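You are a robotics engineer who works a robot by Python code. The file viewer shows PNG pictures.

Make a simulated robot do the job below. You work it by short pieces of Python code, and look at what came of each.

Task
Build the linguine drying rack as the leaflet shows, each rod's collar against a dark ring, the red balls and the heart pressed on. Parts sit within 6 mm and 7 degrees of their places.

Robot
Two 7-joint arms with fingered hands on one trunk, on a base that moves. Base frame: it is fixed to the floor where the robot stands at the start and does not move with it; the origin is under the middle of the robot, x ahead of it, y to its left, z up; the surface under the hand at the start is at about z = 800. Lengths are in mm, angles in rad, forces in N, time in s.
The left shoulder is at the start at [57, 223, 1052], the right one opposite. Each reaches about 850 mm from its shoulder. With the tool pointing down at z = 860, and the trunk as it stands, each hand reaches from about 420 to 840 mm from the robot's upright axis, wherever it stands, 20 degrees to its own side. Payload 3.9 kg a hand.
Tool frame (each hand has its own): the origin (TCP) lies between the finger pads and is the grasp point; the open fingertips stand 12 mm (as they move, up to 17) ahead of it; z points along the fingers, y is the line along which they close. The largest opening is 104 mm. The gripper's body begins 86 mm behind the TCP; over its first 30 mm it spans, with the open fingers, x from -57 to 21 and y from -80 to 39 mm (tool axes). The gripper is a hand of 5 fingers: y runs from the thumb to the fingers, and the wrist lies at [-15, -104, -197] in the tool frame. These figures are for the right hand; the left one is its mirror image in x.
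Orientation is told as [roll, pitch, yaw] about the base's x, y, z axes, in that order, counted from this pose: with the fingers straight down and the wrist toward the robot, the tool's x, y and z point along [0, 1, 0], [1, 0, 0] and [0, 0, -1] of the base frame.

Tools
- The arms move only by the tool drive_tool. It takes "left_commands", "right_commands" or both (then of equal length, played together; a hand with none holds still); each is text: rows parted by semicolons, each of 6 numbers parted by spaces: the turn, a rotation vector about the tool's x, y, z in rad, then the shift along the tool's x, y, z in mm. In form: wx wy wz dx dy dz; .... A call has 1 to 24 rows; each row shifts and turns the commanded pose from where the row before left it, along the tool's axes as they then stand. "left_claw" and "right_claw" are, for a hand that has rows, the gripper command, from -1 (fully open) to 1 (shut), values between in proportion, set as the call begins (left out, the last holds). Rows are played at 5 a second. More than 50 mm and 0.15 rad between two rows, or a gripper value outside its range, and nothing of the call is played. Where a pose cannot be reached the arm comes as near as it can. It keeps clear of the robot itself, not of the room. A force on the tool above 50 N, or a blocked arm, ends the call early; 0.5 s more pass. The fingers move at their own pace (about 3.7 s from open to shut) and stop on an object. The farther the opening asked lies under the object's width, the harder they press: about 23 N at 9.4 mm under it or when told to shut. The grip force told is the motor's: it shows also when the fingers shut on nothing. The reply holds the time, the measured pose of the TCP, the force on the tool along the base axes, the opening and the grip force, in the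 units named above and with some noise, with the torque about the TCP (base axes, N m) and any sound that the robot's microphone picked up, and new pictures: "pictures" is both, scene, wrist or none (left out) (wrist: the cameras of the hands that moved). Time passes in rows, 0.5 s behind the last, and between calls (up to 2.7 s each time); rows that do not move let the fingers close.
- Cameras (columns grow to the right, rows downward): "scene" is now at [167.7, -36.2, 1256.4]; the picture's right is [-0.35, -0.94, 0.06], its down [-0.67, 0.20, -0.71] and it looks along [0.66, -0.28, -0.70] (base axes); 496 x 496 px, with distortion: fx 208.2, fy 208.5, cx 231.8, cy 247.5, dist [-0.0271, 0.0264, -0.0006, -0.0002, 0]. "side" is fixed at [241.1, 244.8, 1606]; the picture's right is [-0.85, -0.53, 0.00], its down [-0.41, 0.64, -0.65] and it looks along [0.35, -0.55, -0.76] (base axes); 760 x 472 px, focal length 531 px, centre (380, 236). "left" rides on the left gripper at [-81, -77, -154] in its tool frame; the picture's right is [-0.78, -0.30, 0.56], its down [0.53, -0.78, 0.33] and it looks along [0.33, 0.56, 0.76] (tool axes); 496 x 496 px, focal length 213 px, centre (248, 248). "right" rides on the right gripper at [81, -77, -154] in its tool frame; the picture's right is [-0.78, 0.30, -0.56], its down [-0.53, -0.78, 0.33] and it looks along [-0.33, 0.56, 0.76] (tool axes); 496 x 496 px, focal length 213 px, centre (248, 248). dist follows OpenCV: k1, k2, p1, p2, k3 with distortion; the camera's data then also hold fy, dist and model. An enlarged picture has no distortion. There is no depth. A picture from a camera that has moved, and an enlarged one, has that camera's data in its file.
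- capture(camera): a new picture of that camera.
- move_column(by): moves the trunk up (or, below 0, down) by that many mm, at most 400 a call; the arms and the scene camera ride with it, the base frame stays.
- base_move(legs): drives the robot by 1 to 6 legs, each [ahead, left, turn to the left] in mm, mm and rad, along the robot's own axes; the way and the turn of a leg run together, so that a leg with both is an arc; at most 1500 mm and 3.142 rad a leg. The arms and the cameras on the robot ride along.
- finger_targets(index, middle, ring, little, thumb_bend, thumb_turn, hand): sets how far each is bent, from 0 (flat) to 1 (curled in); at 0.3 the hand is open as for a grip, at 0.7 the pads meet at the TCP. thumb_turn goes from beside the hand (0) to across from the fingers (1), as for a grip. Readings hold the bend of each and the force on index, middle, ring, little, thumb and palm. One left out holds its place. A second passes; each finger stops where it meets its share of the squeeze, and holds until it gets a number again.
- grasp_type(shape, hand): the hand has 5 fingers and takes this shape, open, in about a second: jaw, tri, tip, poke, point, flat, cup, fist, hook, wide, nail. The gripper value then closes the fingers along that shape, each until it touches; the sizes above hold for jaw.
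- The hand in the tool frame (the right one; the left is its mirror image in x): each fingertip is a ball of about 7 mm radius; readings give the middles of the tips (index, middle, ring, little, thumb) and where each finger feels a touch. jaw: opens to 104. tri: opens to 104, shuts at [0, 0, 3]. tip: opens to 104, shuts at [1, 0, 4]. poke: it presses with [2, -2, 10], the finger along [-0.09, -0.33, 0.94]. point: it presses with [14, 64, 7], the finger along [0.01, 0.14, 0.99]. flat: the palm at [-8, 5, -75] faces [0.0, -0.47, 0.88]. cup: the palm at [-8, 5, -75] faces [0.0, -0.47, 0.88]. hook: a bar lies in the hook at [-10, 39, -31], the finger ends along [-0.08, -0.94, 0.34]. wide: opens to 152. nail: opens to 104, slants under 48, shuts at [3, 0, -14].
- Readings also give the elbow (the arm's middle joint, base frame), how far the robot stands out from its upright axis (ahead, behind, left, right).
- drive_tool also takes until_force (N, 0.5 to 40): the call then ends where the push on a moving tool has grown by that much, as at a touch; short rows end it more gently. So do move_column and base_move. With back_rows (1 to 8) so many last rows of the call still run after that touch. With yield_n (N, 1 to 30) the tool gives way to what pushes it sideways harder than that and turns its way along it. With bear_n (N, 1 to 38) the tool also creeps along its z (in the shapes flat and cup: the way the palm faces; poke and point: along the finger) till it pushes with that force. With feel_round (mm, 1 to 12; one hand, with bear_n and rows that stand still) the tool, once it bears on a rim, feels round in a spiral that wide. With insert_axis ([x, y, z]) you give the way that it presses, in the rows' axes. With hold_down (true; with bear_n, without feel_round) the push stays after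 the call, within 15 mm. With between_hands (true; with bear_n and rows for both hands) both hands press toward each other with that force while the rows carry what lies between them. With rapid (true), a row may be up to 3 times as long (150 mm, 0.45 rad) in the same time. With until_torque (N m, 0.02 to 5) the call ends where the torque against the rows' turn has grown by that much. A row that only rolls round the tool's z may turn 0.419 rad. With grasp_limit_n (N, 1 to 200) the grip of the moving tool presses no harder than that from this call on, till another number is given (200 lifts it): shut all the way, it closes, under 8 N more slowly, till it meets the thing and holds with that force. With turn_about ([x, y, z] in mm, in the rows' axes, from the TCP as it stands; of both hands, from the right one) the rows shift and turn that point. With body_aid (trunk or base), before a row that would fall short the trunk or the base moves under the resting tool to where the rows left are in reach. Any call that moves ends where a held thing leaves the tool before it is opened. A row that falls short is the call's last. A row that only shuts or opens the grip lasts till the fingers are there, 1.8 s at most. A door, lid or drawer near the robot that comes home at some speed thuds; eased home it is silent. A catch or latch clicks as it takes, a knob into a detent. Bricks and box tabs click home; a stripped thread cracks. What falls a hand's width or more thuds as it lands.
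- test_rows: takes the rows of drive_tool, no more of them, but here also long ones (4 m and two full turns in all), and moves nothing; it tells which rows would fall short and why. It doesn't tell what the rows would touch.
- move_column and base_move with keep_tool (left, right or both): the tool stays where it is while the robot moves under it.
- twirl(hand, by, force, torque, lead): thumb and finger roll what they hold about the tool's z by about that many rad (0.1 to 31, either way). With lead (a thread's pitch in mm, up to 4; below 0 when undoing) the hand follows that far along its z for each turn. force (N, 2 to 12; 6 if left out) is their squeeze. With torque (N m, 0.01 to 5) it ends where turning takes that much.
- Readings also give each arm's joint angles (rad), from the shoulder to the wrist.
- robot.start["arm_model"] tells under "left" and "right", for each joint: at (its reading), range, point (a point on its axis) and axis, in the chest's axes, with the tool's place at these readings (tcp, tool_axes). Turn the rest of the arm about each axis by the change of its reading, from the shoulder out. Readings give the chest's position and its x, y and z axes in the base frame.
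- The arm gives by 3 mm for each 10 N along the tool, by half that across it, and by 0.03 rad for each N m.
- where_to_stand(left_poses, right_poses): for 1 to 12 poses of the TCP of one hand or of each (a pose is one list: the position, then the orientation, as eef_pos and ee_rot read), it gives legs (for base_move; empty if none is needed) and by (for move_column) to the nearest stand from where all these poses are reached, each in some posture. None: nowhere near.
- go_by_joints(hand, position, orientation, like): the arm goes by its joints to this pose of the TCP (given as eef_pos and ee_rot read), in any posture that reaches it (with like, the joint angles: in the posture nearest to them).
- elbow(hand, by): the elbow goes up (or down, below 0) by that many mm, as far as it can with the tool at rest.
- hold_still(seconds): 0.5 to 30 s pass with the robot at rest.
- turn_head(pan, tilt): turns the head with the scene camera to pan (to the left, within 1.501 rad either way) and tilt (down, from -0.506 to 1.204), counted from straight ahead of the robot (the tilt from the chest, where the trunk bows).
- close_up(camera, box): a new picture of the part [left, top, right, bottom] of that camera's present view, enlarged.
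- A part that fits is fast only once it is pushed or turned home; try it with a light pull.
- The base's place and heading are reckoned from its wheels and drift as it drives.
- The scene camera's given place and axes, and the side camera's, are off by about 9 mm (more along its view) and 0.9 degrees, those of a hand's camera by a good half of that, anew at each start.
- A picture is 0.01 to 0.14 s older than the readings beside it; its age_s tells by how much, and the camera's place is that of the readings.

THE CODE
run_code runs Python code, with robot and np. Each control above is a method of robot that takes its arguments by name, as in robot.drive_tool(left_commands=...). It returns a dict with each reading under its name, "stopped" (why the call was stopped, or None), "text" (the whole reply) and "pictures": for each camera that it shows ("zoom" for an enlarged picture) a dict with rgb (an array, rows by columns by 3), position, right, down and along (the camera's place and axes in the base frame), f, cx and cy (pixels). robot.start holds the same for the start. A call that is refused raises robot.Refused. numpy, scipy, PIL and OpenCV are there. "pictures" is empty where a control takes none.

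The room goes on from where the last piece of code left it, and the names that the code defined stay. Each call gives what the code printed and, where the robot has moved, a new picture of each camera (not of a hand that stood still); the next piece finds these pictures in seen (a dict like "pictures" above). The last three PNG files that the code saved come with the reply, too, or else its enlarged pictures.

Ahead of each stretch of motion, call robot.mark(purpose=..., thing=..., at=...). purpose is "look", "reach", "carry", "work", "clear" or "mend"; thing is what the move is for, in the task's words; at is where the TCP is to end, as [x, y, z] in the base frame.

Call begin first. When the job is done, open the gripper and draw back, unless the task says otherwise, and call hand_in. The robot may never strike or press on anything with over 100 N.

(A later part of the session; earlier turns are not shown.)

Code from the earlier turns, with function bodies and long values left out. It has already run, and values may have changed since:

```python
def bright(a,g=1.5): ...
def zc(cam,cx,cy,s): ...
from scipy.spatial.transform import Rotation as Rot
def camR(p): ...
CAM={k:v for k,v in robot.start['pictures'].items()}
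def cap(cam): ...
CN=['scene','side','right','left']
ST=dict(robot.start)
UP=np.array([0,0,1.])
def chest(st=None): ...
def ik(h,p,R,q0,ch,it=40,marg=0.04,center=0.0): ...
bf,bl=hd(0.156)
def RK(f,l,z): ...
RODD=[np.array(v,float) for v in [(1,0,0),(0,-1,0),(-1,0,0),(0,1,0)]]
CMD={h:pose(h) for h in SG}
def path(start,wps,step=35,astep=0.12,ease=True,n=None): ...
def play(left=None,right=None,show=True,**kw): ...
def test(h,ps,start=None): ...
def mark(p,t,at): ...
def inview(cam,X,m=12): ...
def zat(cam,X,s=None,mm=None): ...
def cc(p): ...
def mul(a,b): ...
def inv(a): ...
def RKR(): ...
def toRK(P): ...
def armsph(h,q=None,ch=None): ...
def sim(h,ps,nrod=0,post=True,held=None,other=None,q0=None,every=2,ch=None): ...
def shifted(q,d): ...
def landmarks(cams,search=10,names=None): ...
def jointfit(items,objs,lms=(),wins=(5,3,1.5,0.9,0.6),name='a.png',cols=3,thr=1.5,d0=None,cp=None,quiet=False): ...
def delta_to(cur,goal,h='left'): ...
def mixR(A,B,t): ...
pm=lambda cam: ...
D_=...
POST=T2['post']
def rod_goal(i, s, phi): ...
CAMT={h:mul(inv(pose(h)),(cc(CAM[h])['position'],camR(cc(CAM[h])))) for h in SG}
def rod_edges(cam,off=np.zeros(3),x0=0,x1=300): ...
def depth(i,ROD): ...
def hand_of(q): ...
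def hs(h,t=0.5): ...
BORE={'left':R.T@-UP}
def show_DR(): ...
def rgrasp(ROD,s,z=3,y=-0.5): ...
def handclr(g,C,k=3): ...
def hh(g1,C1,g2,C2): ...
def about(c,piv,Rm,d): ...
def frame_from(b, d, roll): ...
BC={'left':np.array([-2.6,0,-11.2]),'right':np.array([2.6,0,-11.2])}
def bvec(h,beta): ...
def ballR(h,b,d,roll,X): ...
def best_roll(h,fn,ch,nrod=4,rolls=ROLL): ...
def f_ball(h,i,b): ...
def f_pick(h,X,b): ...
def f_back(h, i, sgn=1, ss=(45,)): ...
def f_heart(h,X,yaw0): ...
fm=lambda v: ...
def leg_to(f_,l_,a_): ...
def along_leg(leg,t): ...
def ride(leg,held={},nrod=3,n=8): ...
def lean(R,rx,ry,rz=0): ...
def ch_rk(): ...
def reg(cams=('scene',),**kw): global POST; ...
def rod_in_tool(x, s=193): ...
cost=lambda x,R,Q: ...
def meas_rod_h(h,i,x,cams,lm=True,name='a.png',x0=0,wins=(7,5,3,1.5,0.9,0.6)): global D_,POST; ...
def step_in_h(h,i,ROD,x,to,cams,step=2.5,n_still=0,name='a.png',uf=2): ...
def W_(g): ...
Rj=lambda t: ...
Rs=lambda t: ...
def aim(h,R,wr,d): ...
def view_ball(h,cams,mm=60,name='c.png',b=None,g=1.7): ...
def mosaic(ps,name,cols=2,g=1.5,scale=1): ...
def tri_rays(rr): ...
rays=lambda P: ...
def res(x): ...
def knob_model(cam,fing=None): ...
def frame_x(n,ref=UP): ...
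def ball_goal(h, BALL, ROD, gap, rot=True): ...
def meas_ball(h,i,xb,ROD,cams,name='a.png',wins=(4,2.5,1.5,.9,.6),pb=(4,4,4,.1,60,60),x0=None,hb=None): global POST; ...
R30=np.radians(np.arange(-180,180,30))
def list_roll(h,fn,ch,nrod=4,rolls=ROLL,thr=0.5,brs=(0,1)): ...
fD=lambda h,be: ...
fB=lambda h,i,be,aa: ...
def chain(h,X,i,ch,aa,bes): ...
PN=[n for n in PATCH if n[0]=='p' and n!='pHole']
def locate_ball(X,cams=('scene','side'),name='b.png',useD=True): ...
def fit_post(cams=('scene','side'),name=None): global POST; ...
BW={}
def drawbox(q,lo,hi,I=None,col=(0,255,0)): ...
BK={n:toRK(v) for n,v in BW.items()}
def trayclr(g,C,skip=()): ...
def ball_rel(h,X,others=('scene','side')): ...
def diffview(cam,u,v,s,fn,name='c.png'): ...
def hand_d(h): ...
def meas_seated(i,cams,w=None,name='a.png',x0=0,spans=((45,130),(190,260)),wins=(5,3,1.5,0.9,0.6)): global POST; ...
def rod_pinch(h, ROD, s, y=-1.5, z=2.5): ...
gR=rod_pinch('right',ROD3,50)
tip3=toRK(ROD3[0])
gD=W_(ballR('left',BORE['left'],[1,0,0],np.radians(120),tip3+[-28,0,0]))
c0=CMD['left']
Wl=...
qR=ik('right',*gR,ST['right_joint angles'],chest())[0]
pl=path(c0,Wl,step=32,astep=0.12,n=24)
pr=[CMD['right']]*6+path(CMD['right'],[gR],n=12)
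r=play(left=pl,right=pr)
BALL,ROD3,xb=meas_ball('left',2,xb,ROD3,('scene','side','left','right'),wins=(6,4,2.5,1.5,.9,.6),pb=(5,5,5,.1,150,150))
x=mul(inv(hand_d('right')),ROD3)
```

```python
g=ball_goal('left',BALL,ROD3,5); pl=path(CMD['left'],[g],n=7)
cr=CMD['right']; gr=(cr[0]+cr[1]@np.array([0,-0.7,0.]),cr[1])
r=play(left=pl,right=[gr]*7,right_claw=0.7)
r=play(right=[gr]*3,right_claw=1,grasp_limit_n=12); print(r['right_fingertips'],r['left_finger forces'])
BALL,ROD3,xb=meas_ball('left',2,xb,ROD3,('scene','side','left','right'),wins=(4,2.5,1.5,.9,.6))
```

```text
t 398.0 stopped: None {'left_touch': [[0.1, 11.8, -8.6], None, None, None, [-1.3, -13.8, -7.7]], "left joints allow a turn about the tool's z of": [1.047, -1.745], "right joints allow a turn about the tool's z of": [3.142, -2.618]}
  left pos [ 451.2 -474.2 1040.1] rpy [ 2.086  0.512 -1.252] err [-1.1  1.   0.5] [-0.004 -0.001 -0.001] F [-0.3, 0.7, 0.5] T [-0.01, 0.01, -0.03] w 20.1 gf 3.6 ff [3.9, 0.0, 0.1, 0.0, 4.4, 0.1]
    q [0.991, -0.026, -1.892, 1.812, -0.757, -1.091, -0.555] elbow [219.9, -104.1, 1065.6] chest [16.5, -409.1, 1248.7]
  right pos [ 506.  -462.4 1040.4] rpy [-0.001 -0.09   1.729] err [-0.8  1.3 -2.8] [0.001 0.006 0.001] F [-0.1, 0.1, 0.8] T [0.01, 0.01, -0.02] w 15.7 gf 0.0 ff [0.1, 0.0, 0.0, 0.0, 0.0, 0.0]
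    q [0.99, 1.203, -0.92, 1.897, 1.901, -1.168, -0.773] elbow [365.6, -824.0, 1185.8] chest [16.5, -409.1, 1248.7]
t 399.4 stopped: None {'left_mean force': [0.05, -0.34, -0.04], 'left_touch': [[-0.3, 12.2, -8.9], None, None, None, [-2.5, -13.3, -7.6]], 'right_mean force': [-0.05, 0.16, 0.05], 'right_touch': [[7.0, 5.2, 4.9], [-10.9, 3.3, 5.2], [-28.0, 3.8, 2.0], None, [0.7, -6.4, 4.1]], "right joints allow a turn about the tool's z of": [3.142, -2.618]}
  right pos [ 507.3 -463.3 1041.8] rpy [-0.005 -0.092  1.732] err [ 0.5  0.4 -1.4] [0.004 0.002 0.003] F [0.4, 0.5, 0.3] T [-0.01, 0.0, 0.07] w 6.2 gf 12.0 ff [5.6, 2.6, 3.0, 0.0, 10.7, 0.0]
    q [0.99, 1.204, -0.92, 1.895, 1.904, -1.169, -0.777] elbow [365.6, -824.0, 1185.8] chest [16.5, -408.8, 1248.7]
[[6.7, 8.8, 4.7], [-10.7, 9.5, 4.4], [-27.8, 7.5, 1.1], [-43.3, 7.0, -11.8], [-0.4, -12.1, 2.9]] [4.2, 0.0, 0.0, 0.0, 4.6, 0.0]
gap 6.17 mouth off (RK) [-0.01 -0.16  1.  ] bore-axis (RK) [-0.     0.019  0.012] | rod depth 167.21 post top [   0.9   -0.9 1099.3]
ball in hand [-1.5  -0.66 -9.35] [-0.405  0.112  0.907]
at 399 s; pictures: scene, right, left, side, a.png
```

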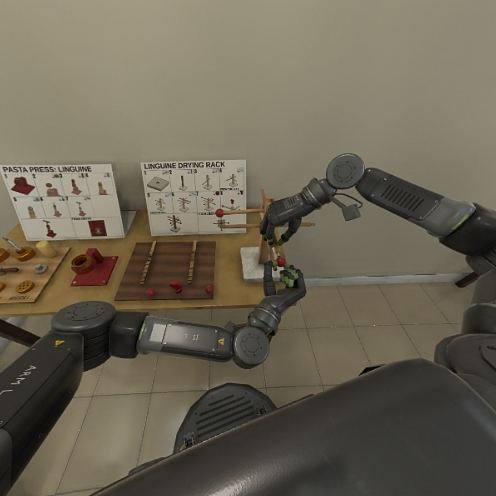

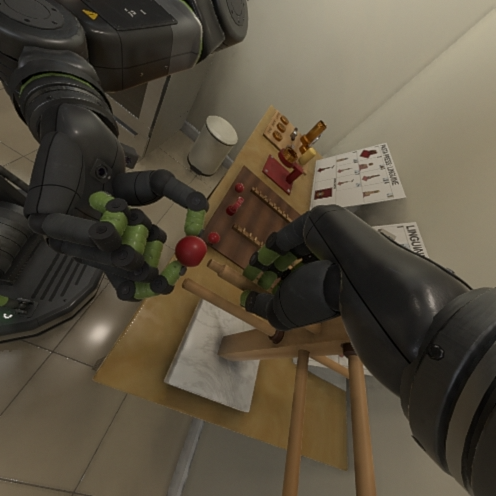

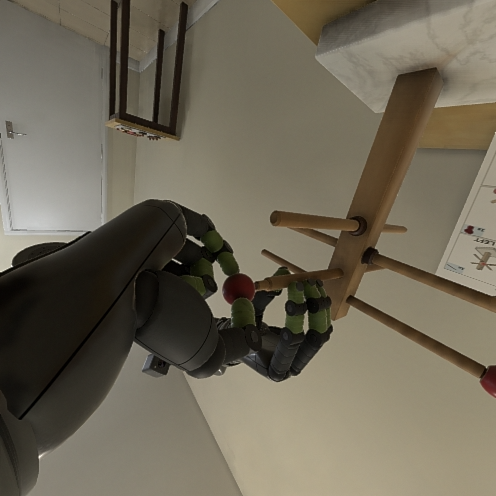

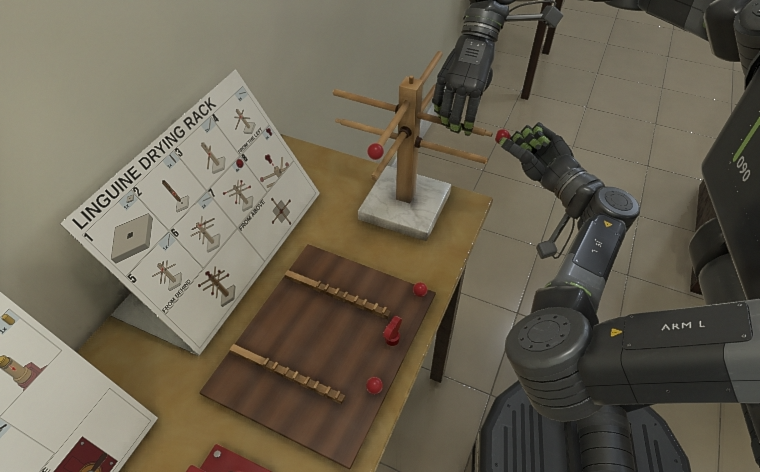

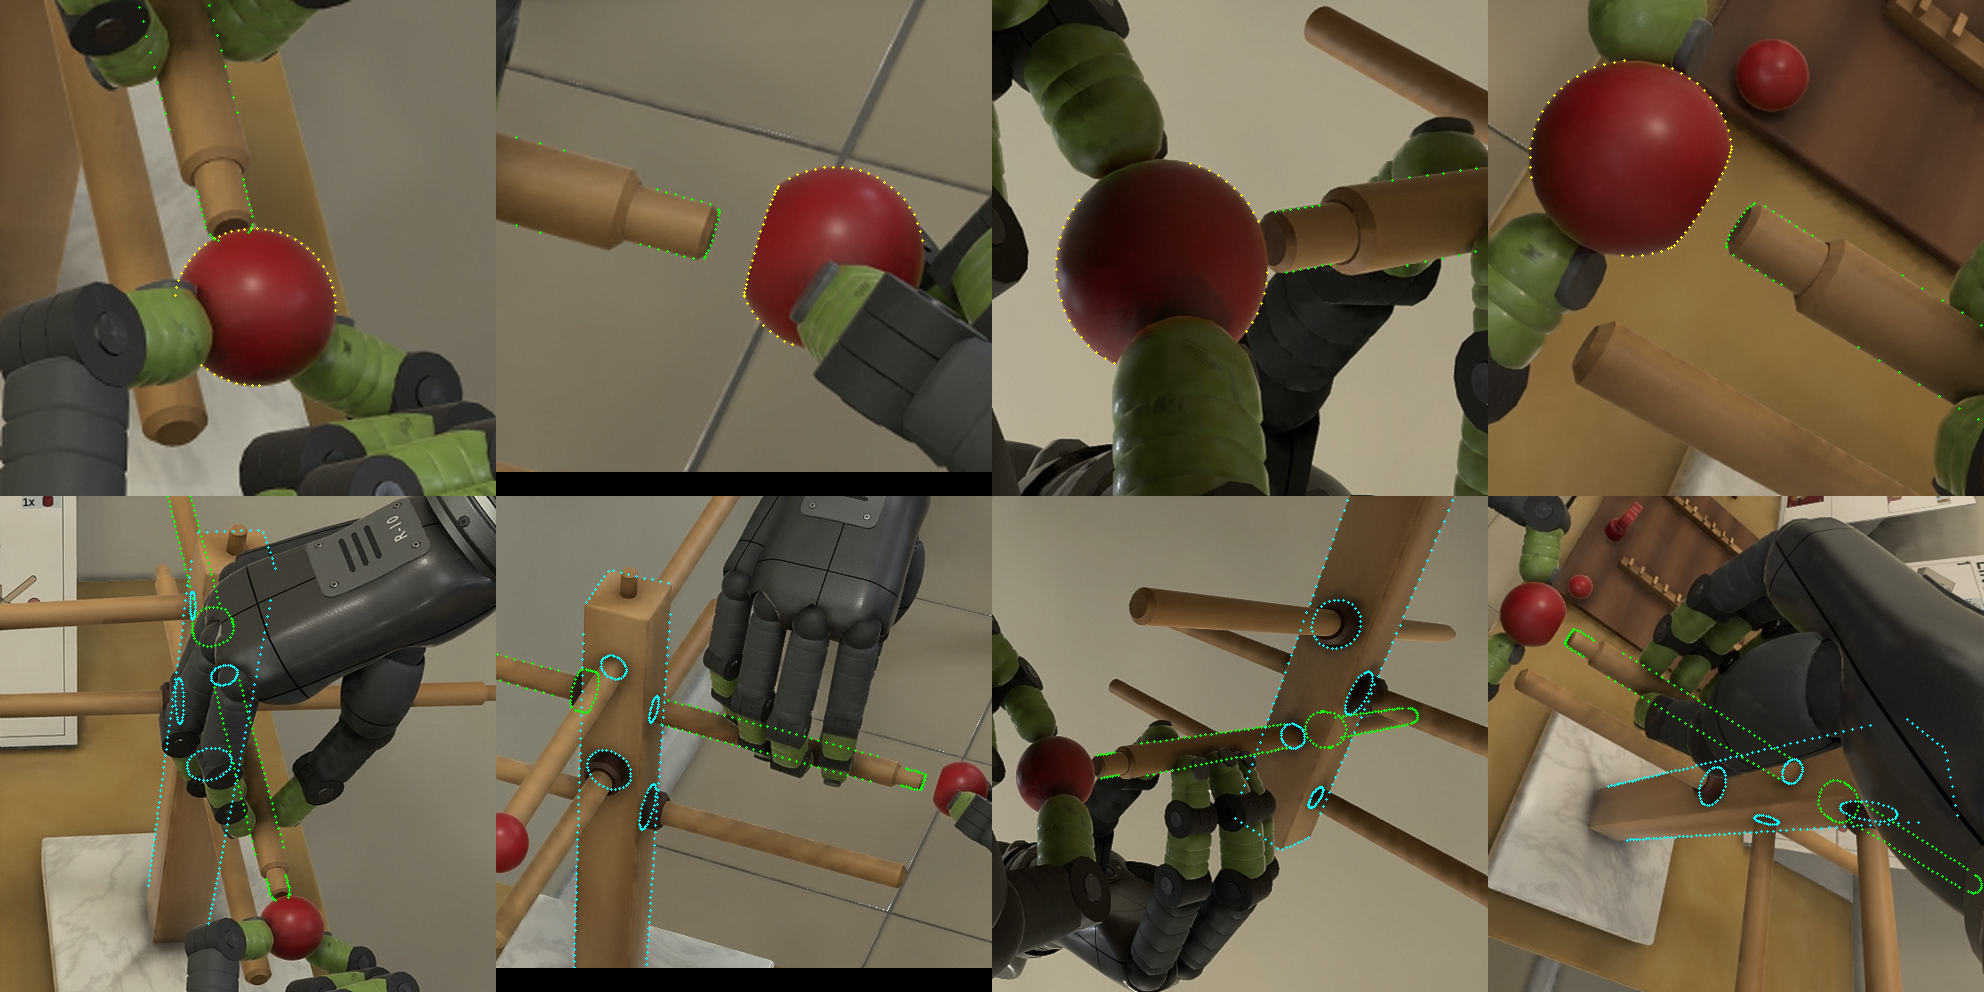

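```python
g1=ball_goal('left',BALL,ROD3,3); g2=ball_goal('left',BALL,ROD3,-3.5)
mark('work','red ball',ball_goal('left',BALL,ROD3,-12)[0])
r=play(left=[g1]+path(g1,[g2],step=1.6,ease=False),until_force=2); print(r['right_force'])
BALL,ROD3,xb=meas_ball('left',2,xb,ROD3,('scene','side','left','right'),wins=(3,2,1.5,.9,.6))
gapof=lambda B,R_:-((B[0]+B[1][:,0]*10-R_[0])@R_[1][:,0])
if not r['stopped'] and gapof(BALL,ROD3)<-2.5 and BALL[1][:,0]@ROD3[1][:,0]>0.998:
    g2=ball_goal('left',BALL,ROD3,-11.5,rot=False)
    r=play(left=path(CMD['left'],[g2],step=2,ease=False),until_force=2.5); print(r['right_force'])
    BALL,ROD3,xb=meas_ball('left',2,xb,ROD3,('scene','side','left','right'),wins=(3,2,1.5,.9,.6))
```

```text
t 401.0 stopped: None {'left_touch': [[-0.5, 12.0, -9.2], None, None, None, [-2.5, -13.0, -8.2]], 'right_touch': [[7.1, 4.8, 4.7], [-11.9, 4.5, 4.7], [-27.7, 3.7, 2.1], None, [-0.5, -6.8, 5.2]], "left joints allow a turn about the tool's z of": [1.047, -1.745]}
  left pos [ 461.8 -473.  1039.5] rpy [ 2.075  0.516 -1.276] err [-0.1  0.5  0.7] [-0.002 -0.003 -0.   ] F [0.3, -0.5, 0.1] T [0.02, 0.0, -0.04] w 20.1 gf 2.9 ff [4.2, 0.1, 0.0, 0.0, 4.7, 0.0]
    q [1.007, -0.017, -1.881, 1.794, -0.744, -1.044, -0.534] elbow [221.0, -97.4, 1068.9] chest [16.6, -408.8, 1248.7]
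[-0.2, 0.2, 0.3]
gap -3.02 mouth off (RK) [-0.   -0.34  0.14] bore-axis (RK) [ 0.     0.003 -0.011] | rod depth 166.67 post top [   0.9   -1.1 1099.2]
ball in hand [-1.47 -0.67 -9.36] [-0.416  0.117  0.902]
t 402.4 stopped: None {'left_touch': [[0.0, 11.7, -8.9], None, None, None, [-0.7, -13.1, -8.6]], 'right_touch': [[5.9, 4.6, 5.0], [-10.7, 3.8, 4.8], [-27.8, 3.9, 2.1], None, [-0.5, -7.1, 4.3]], "left joints allow a turn about the tool's z of": [1.047, -1.745]}
  left pos [ 468.9 -472.1 1039.6] rpy [ 2.073  0.515 -1.278] err [-1.3 -0.3  0.8] [-0.003 -0.002 -0.001] F [0.8, 0.8, -0.1] T [0.01, -0.01, -0.01] w 20.1 gf 3.2 ff [4.2, 0.1, 0.0, 0.0, 4.4, 0.1]
    q [1.014, -0.017, -1.873, 1.775, -0.74, -1.023, -0.524] elbow [221.0, -101.0, 1071.9] chest [16.6, -408.8, 1248.7]
[0.1, 1.5, 0.6]
gap -10.23 mouth off (RK) [ 0.    0.39 -0.1 ] bore-axis (RK) [-0.001  0.035 -0.049] | rod depth 166.65 post top [   0.9   -1.2 1099.1]
ball in hand [-0.9  -0.58 -9.29] [-0.461  0.105  0.881]
at 402 s; pictures: scene, left, side, a.png
```

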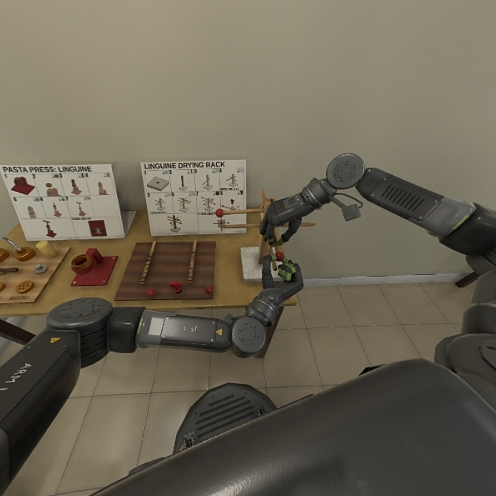

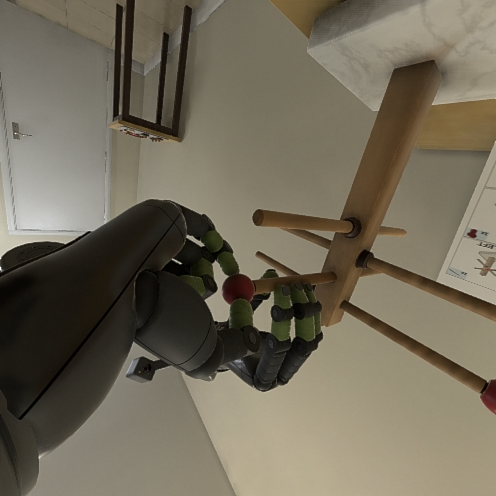

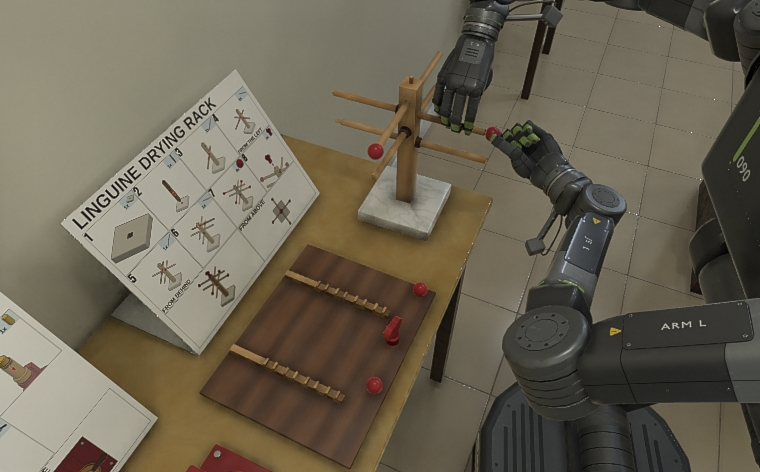

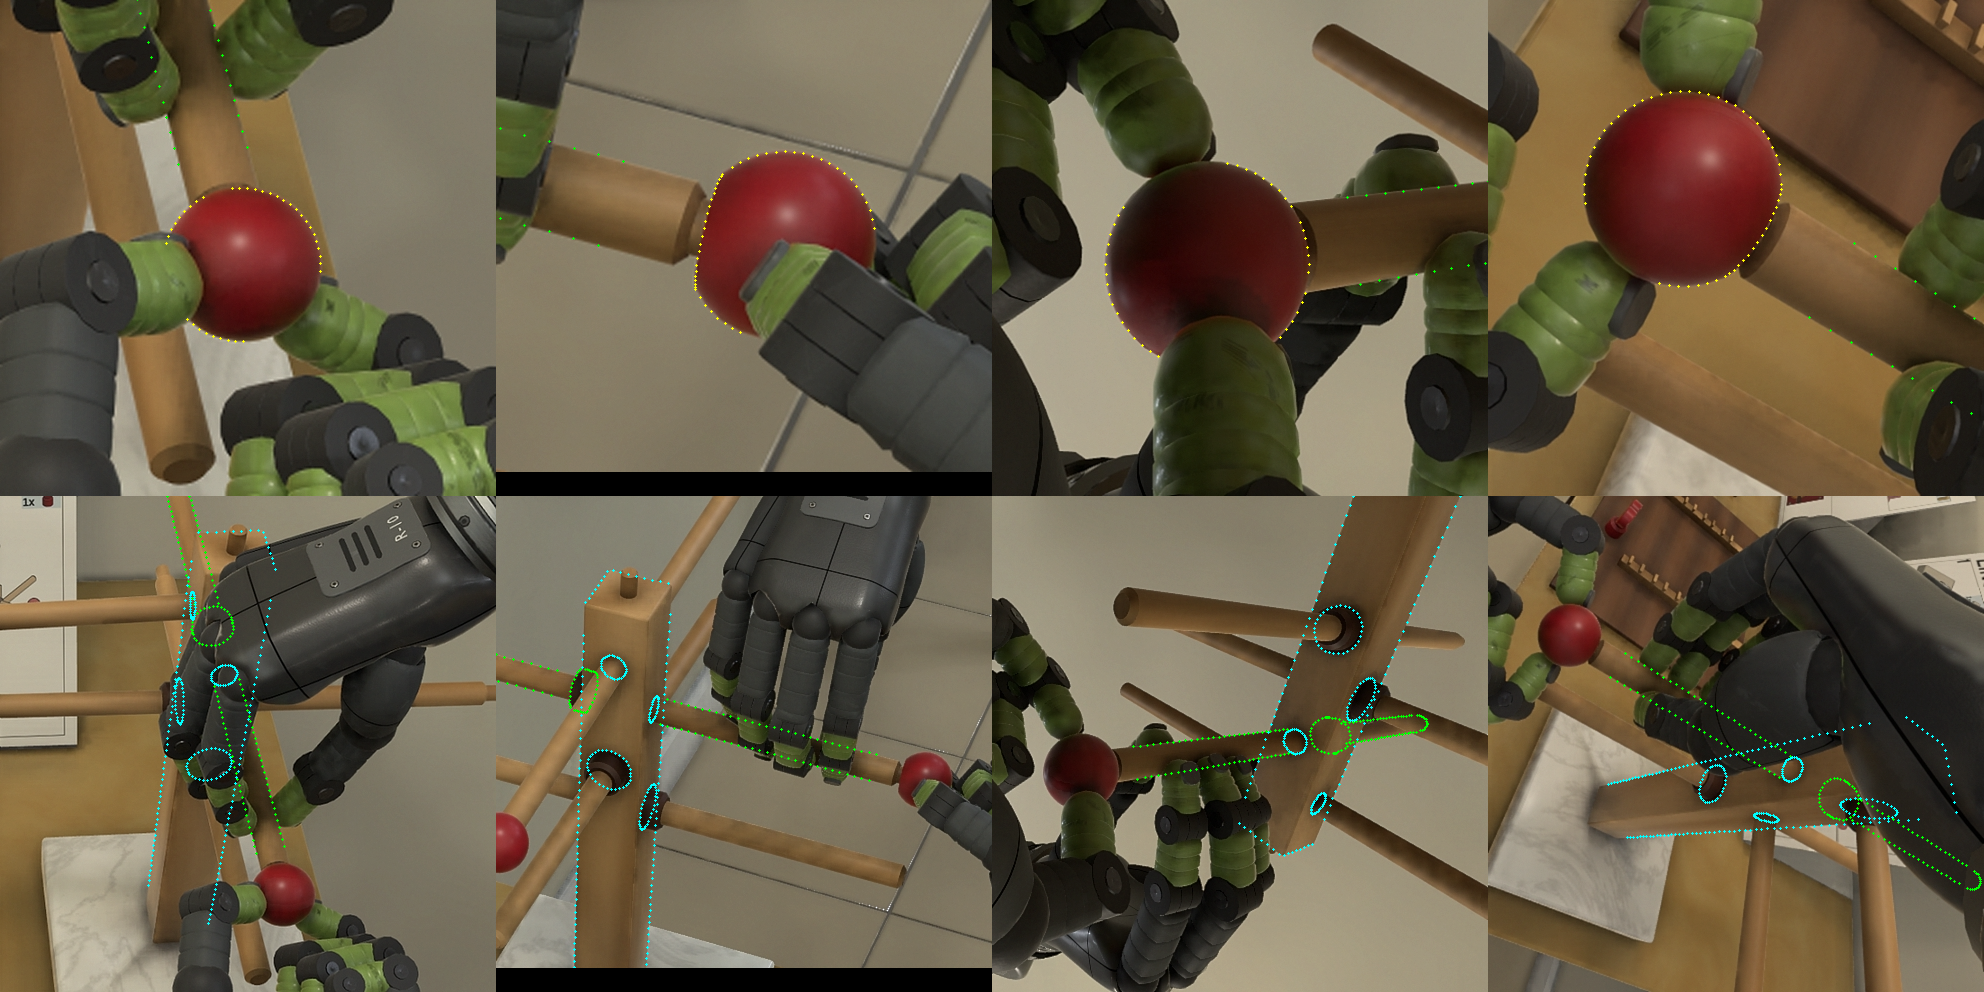

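```python
ax=ROD3[1][:,0]; c0=CMD['left']; g2=(c0[0]+ax*6.5,c0[1])
r=play(left=[c0]+path(c0,[g2],step=1.3,ease=False)+[g2]*2,until_force=6.5,grasp_limit_n=10); print(r['right_force'],r['right_finger forces'],r['left_fingertips'])
xb=mul(inv(hand_of(CAM['left'])),(BALL[0],frame_x(ax)))
BALL,ROD3,xb=meas_ball('left',2,xb,(ROD3[0]+ax*2,ROD3[1]),('scene','side','left','right'),wins=(4,3,2,1.5,.9,.6),pb=(4,4,4,.1,5,5))
```

```text
t 404.4 stopped: None {'left_mean force': [-5.72, -0.69, -0.77], 'left_touch': [[0.8, 11.5, -9.0], None, None, None, [-1.8, -13.3, -9.1]], 'right_mean force': [4.8, 1.57, 0.7], 'right_touch': [[6.4, 4.2, 5.3], [-11.1, 3.5, 4.7], [-28.0, 3.8, 2.3], None, [-0.5, -7.3, 4.3]], "left joints allow a turn about the tool's z of": [1.047, -1.745], 'heard': 'snap'}
  left pos [ 474.3 -472.  1038.9] rpy [ 2.072  0.514 -1.279] err [-2.3 -1.2  0.1] [-0.004 -0.001 -0.002] F [-5.9, -0.6, -0.9] T [-0.05, -0.01, -0.03] w 20.0 gf 9.9 ff [10.1, 0.0, 0.0, 0.0, 10.9, 0.0]
    q [1.018, -0.019, -1.866, 1.763, -0.738, -1.009, -0.517] elbow [223.0, -100.8, 1068.8] chest [16.4, -408.9, 1248.7]
[4.3, 1.7, 1.2] [6.0, 2.2, 3.2, 0.0, 10.8, 0.0] [[-2.7, 17.3, -13.7], [9.5, -2.4, -57.7], [25.5, -3.8, -64.6], [37.0, -5.9, -69.3], [-3.3, -18.0, -14.8]]
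gap -12.24 mouth off (RK) [ 0.    0.02 -0.08] bore-axis (RK) [ 0.    -0.005 -0.002] | rod depth 163.90 post top [   0.9   -1.1 1099.1]
ball in hand [-1.26 -0.42 -9.8 ] [-0.411  0.111  0.905]
at 404 s; pictures: scene, left, side, a.png
```

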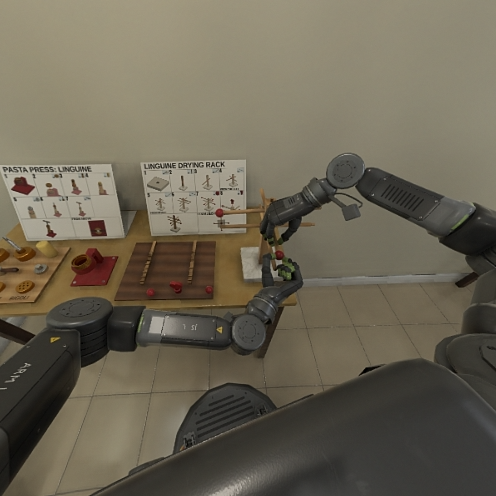

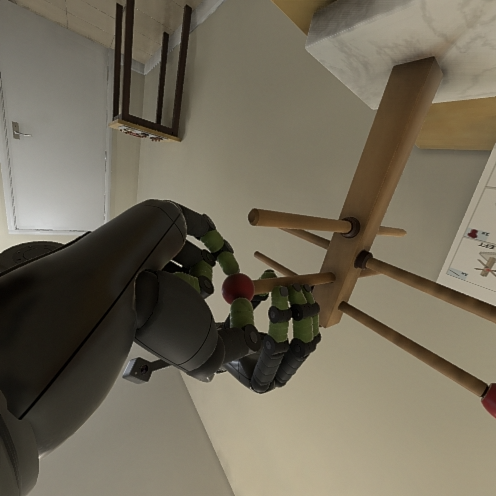

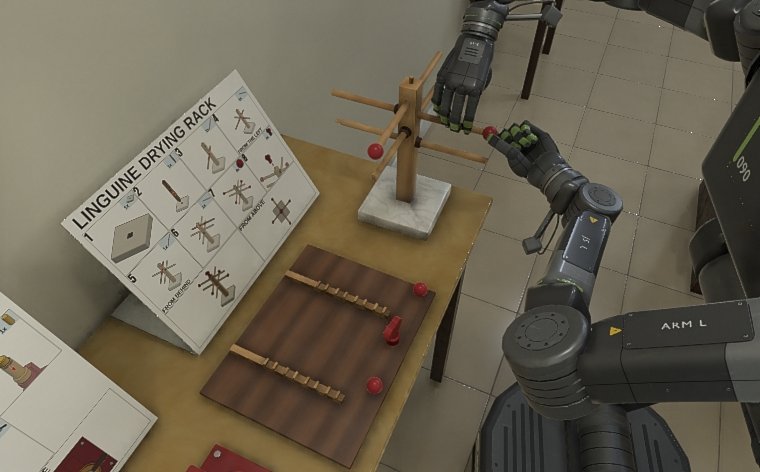

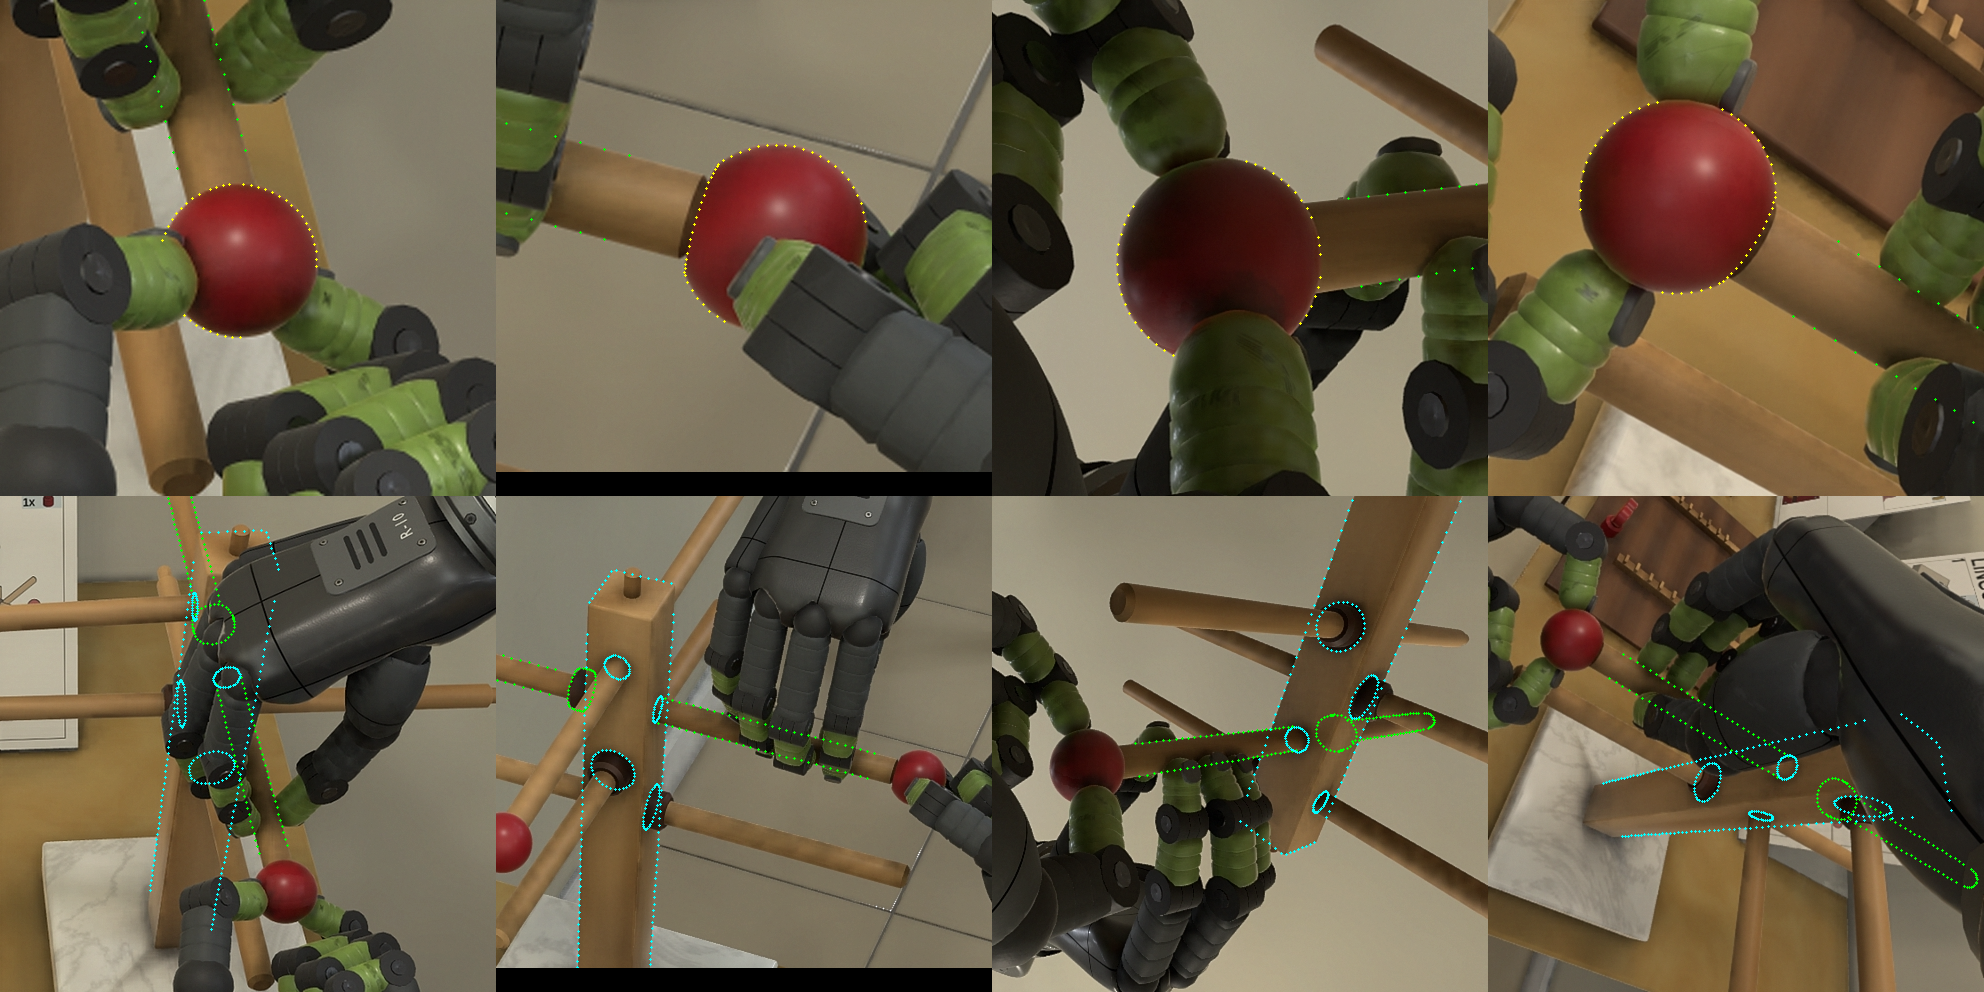

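```python
c0=CMD['left']; g2=(c0[0]-ax*6.2,c0[1])
mark('work','red ball',g2[0])
r=play(left=path(c0,[g2],step=2.1,ease=False)+[g2]*3); print(r['right_force'],r['right_finger forces'],r['left_fingertips'])
BALL,ROD3,xb=meas_ball('left',2,xb,(ROD3[0]-ax*3,ROD3[1]),('scene','side','left','right'),wins=(4,3,2,1.5,.9,.6),pb=(4,4,4,.1,5,5))
```

```text
t 406.1 stopped: None {'left_mean force': [1.43, -0.6, -1.09], 'left_touch': [[0.3, 12.0, -7.9], None, None, None, [-1.1, -13.1, -7.6]], 'right_mean force': [-0.83, 1.89, 1.95], 'right_touch': [[5.6, 3.8, 6.0], [-10.5, 3.4, 5.1], [-28.1, 4.2, 2.7], None, [0.1, -6.5, 4.2]], "left joints allow a turn about the tool's z of": [1.047, -1.745]}
  left pos [ 471.6 -469.9 1040.1] rpy [ 2.073  0.516 -1.276] err [1.1 1.9 1.3] [-0.002 -0.002  0.001] F [2.0, -1.3, -1.7] T [0.0, 0.02, -0.02] w 19.1 gf 9.7 ff [8.3, 0.0, 0.0, 0.0, 7.1, 0.0]
    q [1.012, -0.016, -1.868, 1.773, -0.742, -1.018, -0.525] elbow [221.8, -99.5, 1073.5] chest [16.6, -408.6, 1248.7]
[-0.4, 1.7, 2.4] [7.1, 2.5, 3.5, 0.0, 10.8, 0.0] [[-3.0, 16.6, -12.8], [9.5, -2.4, -57.7], [25.5, -3.8, -64.6], [37.0, -5.9, -69.3], [-3.3, -18.0, -14.8]]
gap -12.03 mouth off (RK) [ 0.    0.1  -0.08] bore-axis (RK) [ 0.     0.004 -0.003] | rod depth 166.34 post top [   0.9   -1.5 1099. ]
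ball in hand [-1.39 -0.53 -9.18] [-0.411  0.115  0.904]
at 406 s; pictures: scene, left, side, a.png
```

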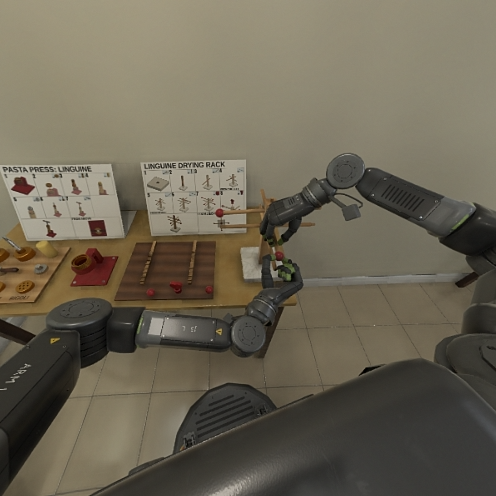

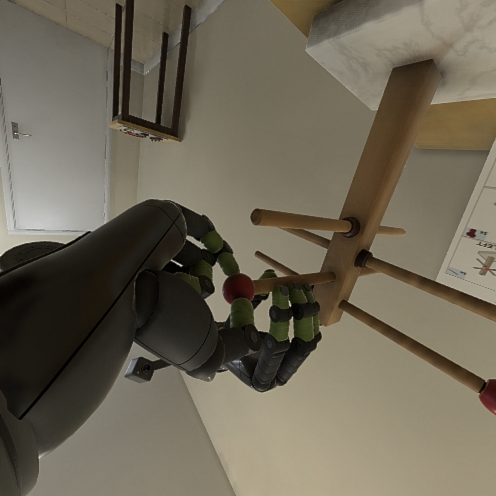

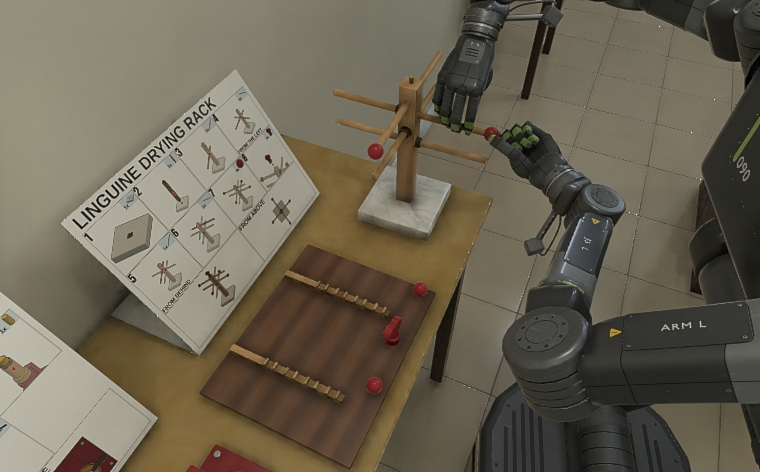

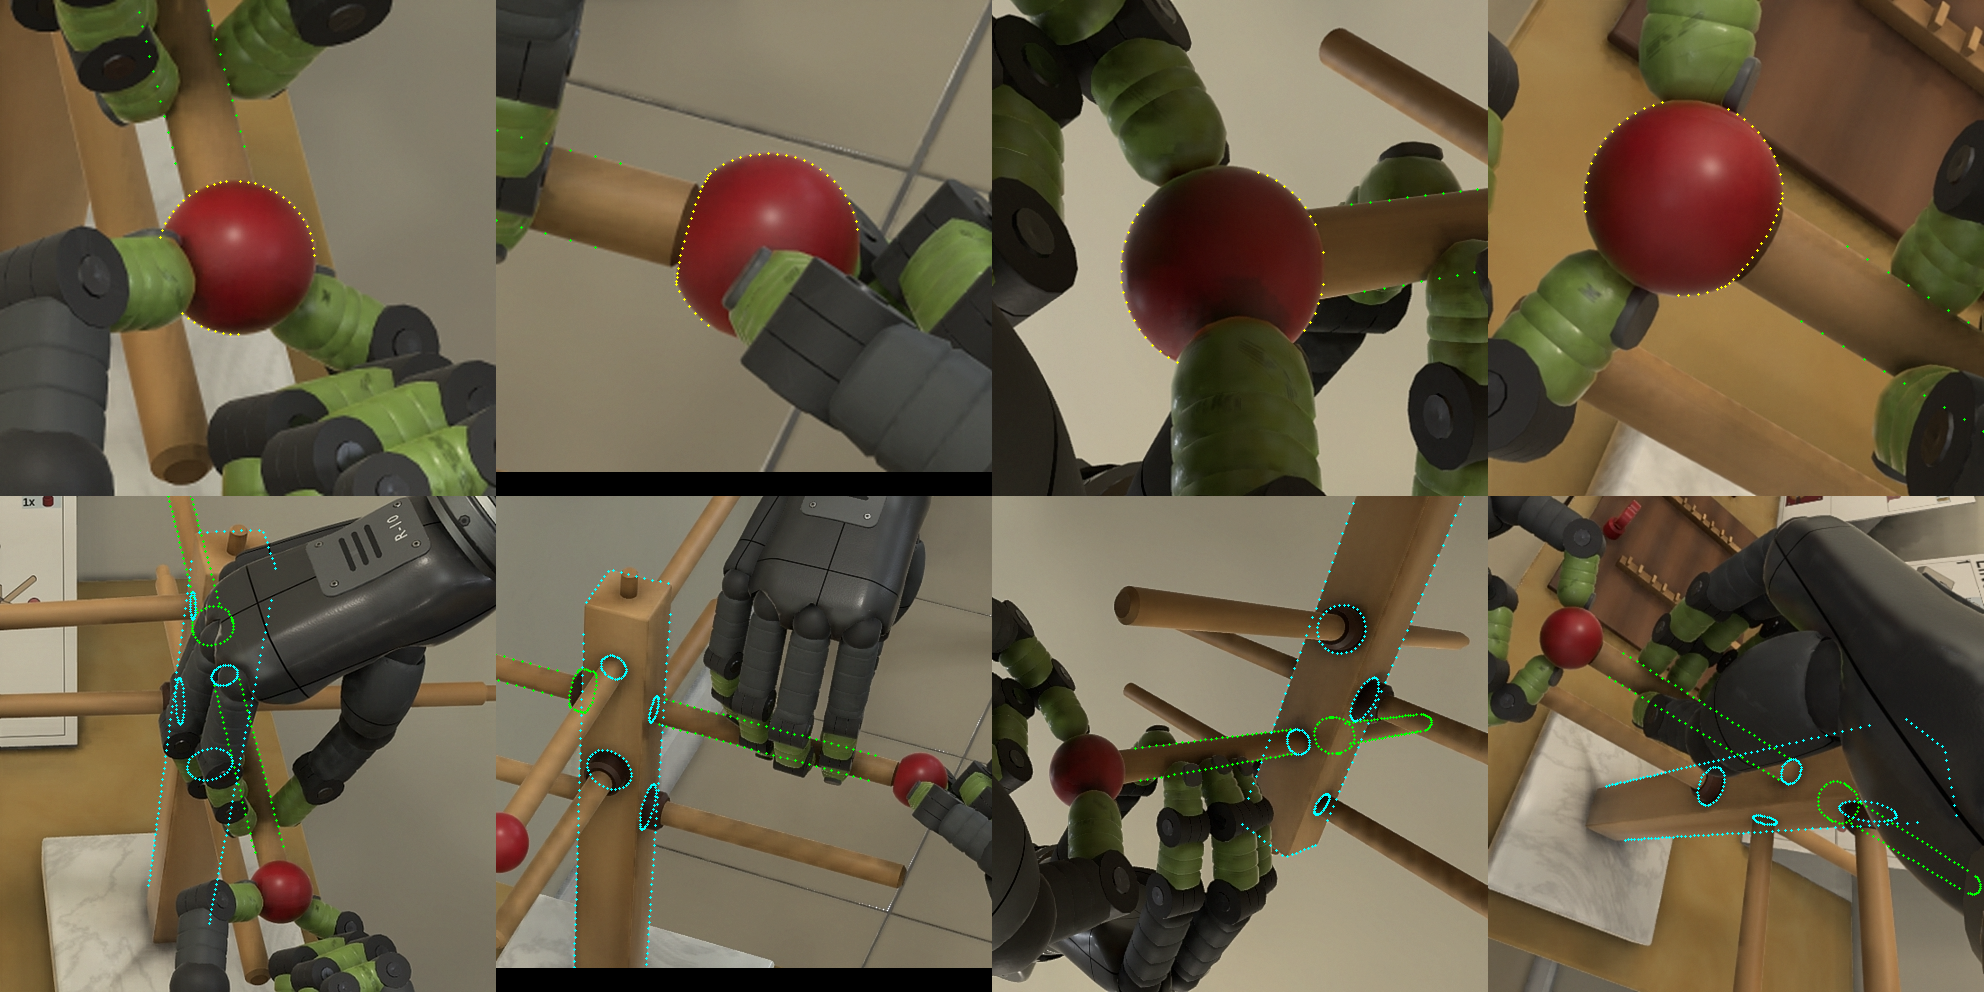

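```python
chN=ch_rk()
NP={'left':np.array([-3,-0.5,-6.]),'right':np.array([3,-0.5,-6.])}
def stopR(h,be,d,ro,X): R=frame_from(bvec(h,be),d,ro); return np.asarray(X,float)-R@NP[h],R
for be in (0,0.3): print(be); list_roll('left',lambda ro:[stopR('left',be,RODD[1],ro,[0,a,1010]) for a in (170,150)],chN,thr=0.7,rolls=R30,brs=(0,))
BC['right']=np.array([2.5,-0.5,-11.5])
print('pick'); list_roll('right',f_pick('right',BK['b4'],bvec('right',0.4)),chN,thr=1.0,rolls=R30,brs=(0,)); print('C'); list_roll('right',fB('right',1,0.4,(185,150)),chN,thr=1,rolls=R30,brs=(0,))
cl,cr=CMD['left'],CMD['right']
gS=W_(stopR('left',0.15,RODD[1],np.radians(-85),[0,172,1010]))
Wl=[(cl[0]-ax*28+bl*8,cl[1]),(RK(-190,100,1035),mixR(cl[1],gS[1],0.12)),(RK(-110,215,1015),mixR(cl[1],gS[1],0.6)),(RK(-15,205,1010),mixR(cl[1],gS[1],0.95)),gS]
pl=path(cl,Wl,step=35,astep=0.135); print(len(pl)); test('left',pl); qL=sim('left',pl,4,every=2)
```

```text
0
-180 cam [  77  307 1079] wr [ -18  361 1114] y [ 0.  0. -1.] | b0 2.0 psi [  6 102] [ 1.1  0.1 -1.   0.8  1.8 -1.3  1.8]
-150 cam [  32  307 1108] wr [ -67  361 1091] y [ 0.5  0.  -0.9] | b0 2.0 psi [ 0 96] [ 1.   0.2 -0.9  1.1  1.6 -1.   1.5]
-120 cam [ -22  307 1111] wr [ -99  361 1046] y [ 0.9  0.  -0.5] | b0 2.0 psi [  6 126] [ 0.9  0.3 -1.1  1.2  1.9 -0.5  0.9]
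-90 cam [ -69  307 1087] wr [-104  361  992] y [1. 0. 0.] | b0 1.9 psi [ 12 126] [ 0.8  0.2 -1.1  1.1  2.6 -0.5 -0.2]
0.3
-150 cam [  64  278 1127] wr [ -18  358 1119] y [ 0.5  0.  -0.9] | b0 2.0 psi [  6 102] [ 1.1  0.1 -1.   0.8  1.7 -1.2  1.2]
-120 cam [  -3  278 1143] wr [ -70  358 1096] y [ 0.9  0.  -0.5] | b0 2.0 psi [  0 132] [ 1.   0.2 -1.   1.1  1.6 -0.9  1. ]
-90 cam [ -69  278 1124] wr [-104  358 1049] y [1. 0. 0.] | b0 1.9 psi [  6 126] [ 0.9  0.3 -1.1  1.2  1.9 -0.4  0.4]
-60 cam [-117  278 1074] wr [-109  358  992] y [0.9 0.  0.5] | b0 1.8 psi [ 12 126] [ 1.1  0.3 -1.6  1.1 -2.5 -0.5 -1.7]
pick
-60 cam [-265  193  920] wr [-208  136  997] y [0.5 0.9 0. ] | b0 1.4 psi [12 60] [ 0.4  0.3 -0.9  1.8  0.1 -1.1  0. ]
-30 cam [-246  273  920] wr [-225  194  997] y [0.9 0.5 0. ] | b0 1.4 psi [ 18 120] [ 0.6  0.3 -1.2  1.7 -0.1 -1.5  0.7]
0 cam [-190  332  920] wr [-211  254  997] y [1. 0. 0.] | b0 1.4 psi [ 30 120] [ 0.8  0.2 -1.3  1.5  0.1 -1.8  1.2]
30 cam [-112  356  920] wr [-169  298  997] y [ 0.9 -0.5  0. ] | b0 1.3 psi [102 126] [ 1.4 -0.1 -2.2  1.1  1.2 -1.6  2.1]
60 cam [-32 337 920] wr [-110  315  997] y [ 0.5 -0.9  0. ] | b0 1.2 psi [102 114] [ 1.3 -0.2 -2.1  0.8  1.4 -1.8  2.2]
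C
30 cam [-158 -286 1005] wr [-100 -363  948] y [0.5 0.  0.9] | b0 1.6 psi [-24 138] [ 0.2  0.6  0.4  1.   2.4 -1.3 -1.2]
60 cam [-139 -286 1085] wr [-118 -363 1007] y [0.9 0.  0.5] | b0 1.6 psi [-30 126] [ 0.1  0.6  0.5  1.3  2.  -1.2 -0.5]
90 cam [ -83 -286 1145] wr [-104 -363 1066] y [1. 0. 0.] | b0 1.6 psi [-12  84] [ 0.1  0.7  0.5  1.4  1.7 -1.2  0.1]
120 cam [  -5 -286 1168] wr [ -62 -363 1110] y [ 0.9  0.  -0.5] | b0 1.6 psi [ 12 102] [ 0.2  1.1  0.   1.3  1.9 -1.3  0.6]
150 cam [  75 -286 1149] wr [  -3 -363 1128] y [ 0.5  0.  -0.9] | b0 1.6 psi [ 42 108] [ 0.8  1.2 -0.8  1.   2.1 -1.5  0.8]
23
every row is in reach
0 [-159.    4. 1039.] [ 0.99 -0.   -1.87  1.82 -0.75 -1.04 -0.56] m0.40  [(-4, 'rod3', 6), (21, 'rod1', 11), (28, 'other', 10)]
2 [-189.   60. 1037.] [ 0.99  0.18 -1.94  1.99 -0.86 -1.07 -0.66] m0.52  [(33, 'self', 21), (38, 'rod3', 7), (53, 'rod1', 11)]
4 [-188.  112. 1034.] [ 1.05  0.35 -2.01  2.03 -1.01 -1.   -0.74] m0.48  [(57, 'self', 21), (78, 'rod3', 8), (84, 'other', 7)]
6 [-177.  146. 1030.] [ 1.1   0.46 -2.05  1.99 -1.16 -0.91 -0.8 ] m0.52  [(89, 'self', 21), (103, 'other', 8), (108, 'rod3', 8)]
8 [-159.  178. 1025.] [ 1.15  0.54 -2.06  1.91 -1.34 -0.82 -0.82] m0.50  [(99, 'self', 0), (113, 'heart', 16), (119, 'tray', 16)]
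10 [-138.  202. 1020.] [ 1.19  0.58 -2.06  1.8  -1.52 -0.76 -0.84] m0.50  [(83, 'heart', 16), (99, 'self', 0), (103, 'tray', 17)]
12 [-117.  214. 1016.] [ 1.22  0.59 -2.05  1.69 -1.67 -0.71 -0.88] m0.51  [(63, 'heart', 17), (86, 'tray', 17), (99, 'self', 0)]
14 [ -98.  215. 1014.] [ 1.24  0.56 -2.04  1.59 -1.79 -0.66 -0.97] m0.53  [(56, 'heart', 17), (85, 'tray', 17), (90, 'rod2', 6)]
16 [ -73.  213. 1013.] [ 1.28  0.52 -2.02  1.48 -1.9  -0.62 -1.05] m0.54  [(65, 'heart', 17), (71, 'rod2', 6), (80, 'rod4', 6)]
18 [ -44.  209. 1012.] [ 1.32  0.46 -2.02  1.35 -2.01 -0.6  -1.13] m0.55  [(50, 'rod2', 6), (62, 'rod4', 6), (81, 'heart', 19)]
20 [  -9.  198. 1009.] [ 1.35  0.36 -2.02  1.2  -2.11 -0.57 -1.21] m0.54  [(30, 'rod2', 6), (49, 'rod4', 6), (99, 'self', 0)]
22 [   1.  167. 1006.] [ 1.33  0.29 -1.99  1.15 -2.11 -0.52 -1.3 ] m0.58  [(3, 'rod2', 6), (42, 'rod4', 6), (97, 'heart', 21)]
at 406 s; pictures: scene, side
```

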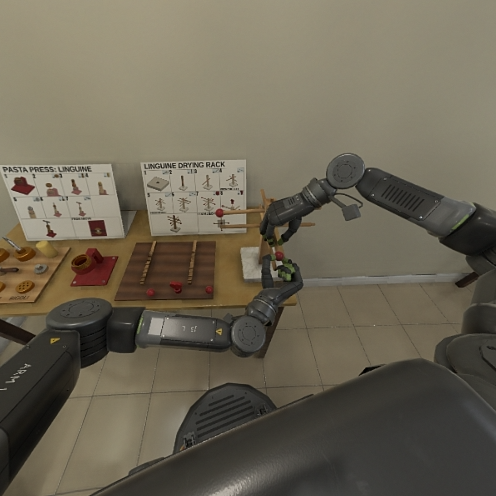

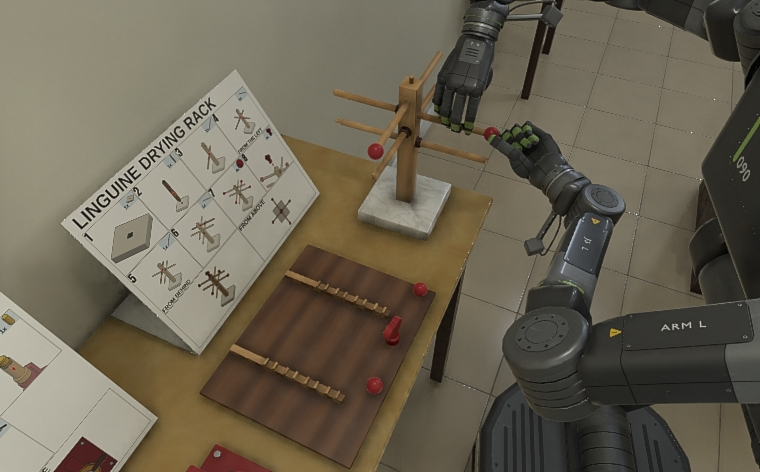

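```python
import inspect
print(len(pl))
print(toRK(pl[-1][0]) if True else '')
```

```text
23
[   0.835  166.516 1006.195]
at 406 s; pictures: none, as the robot has not moved
```

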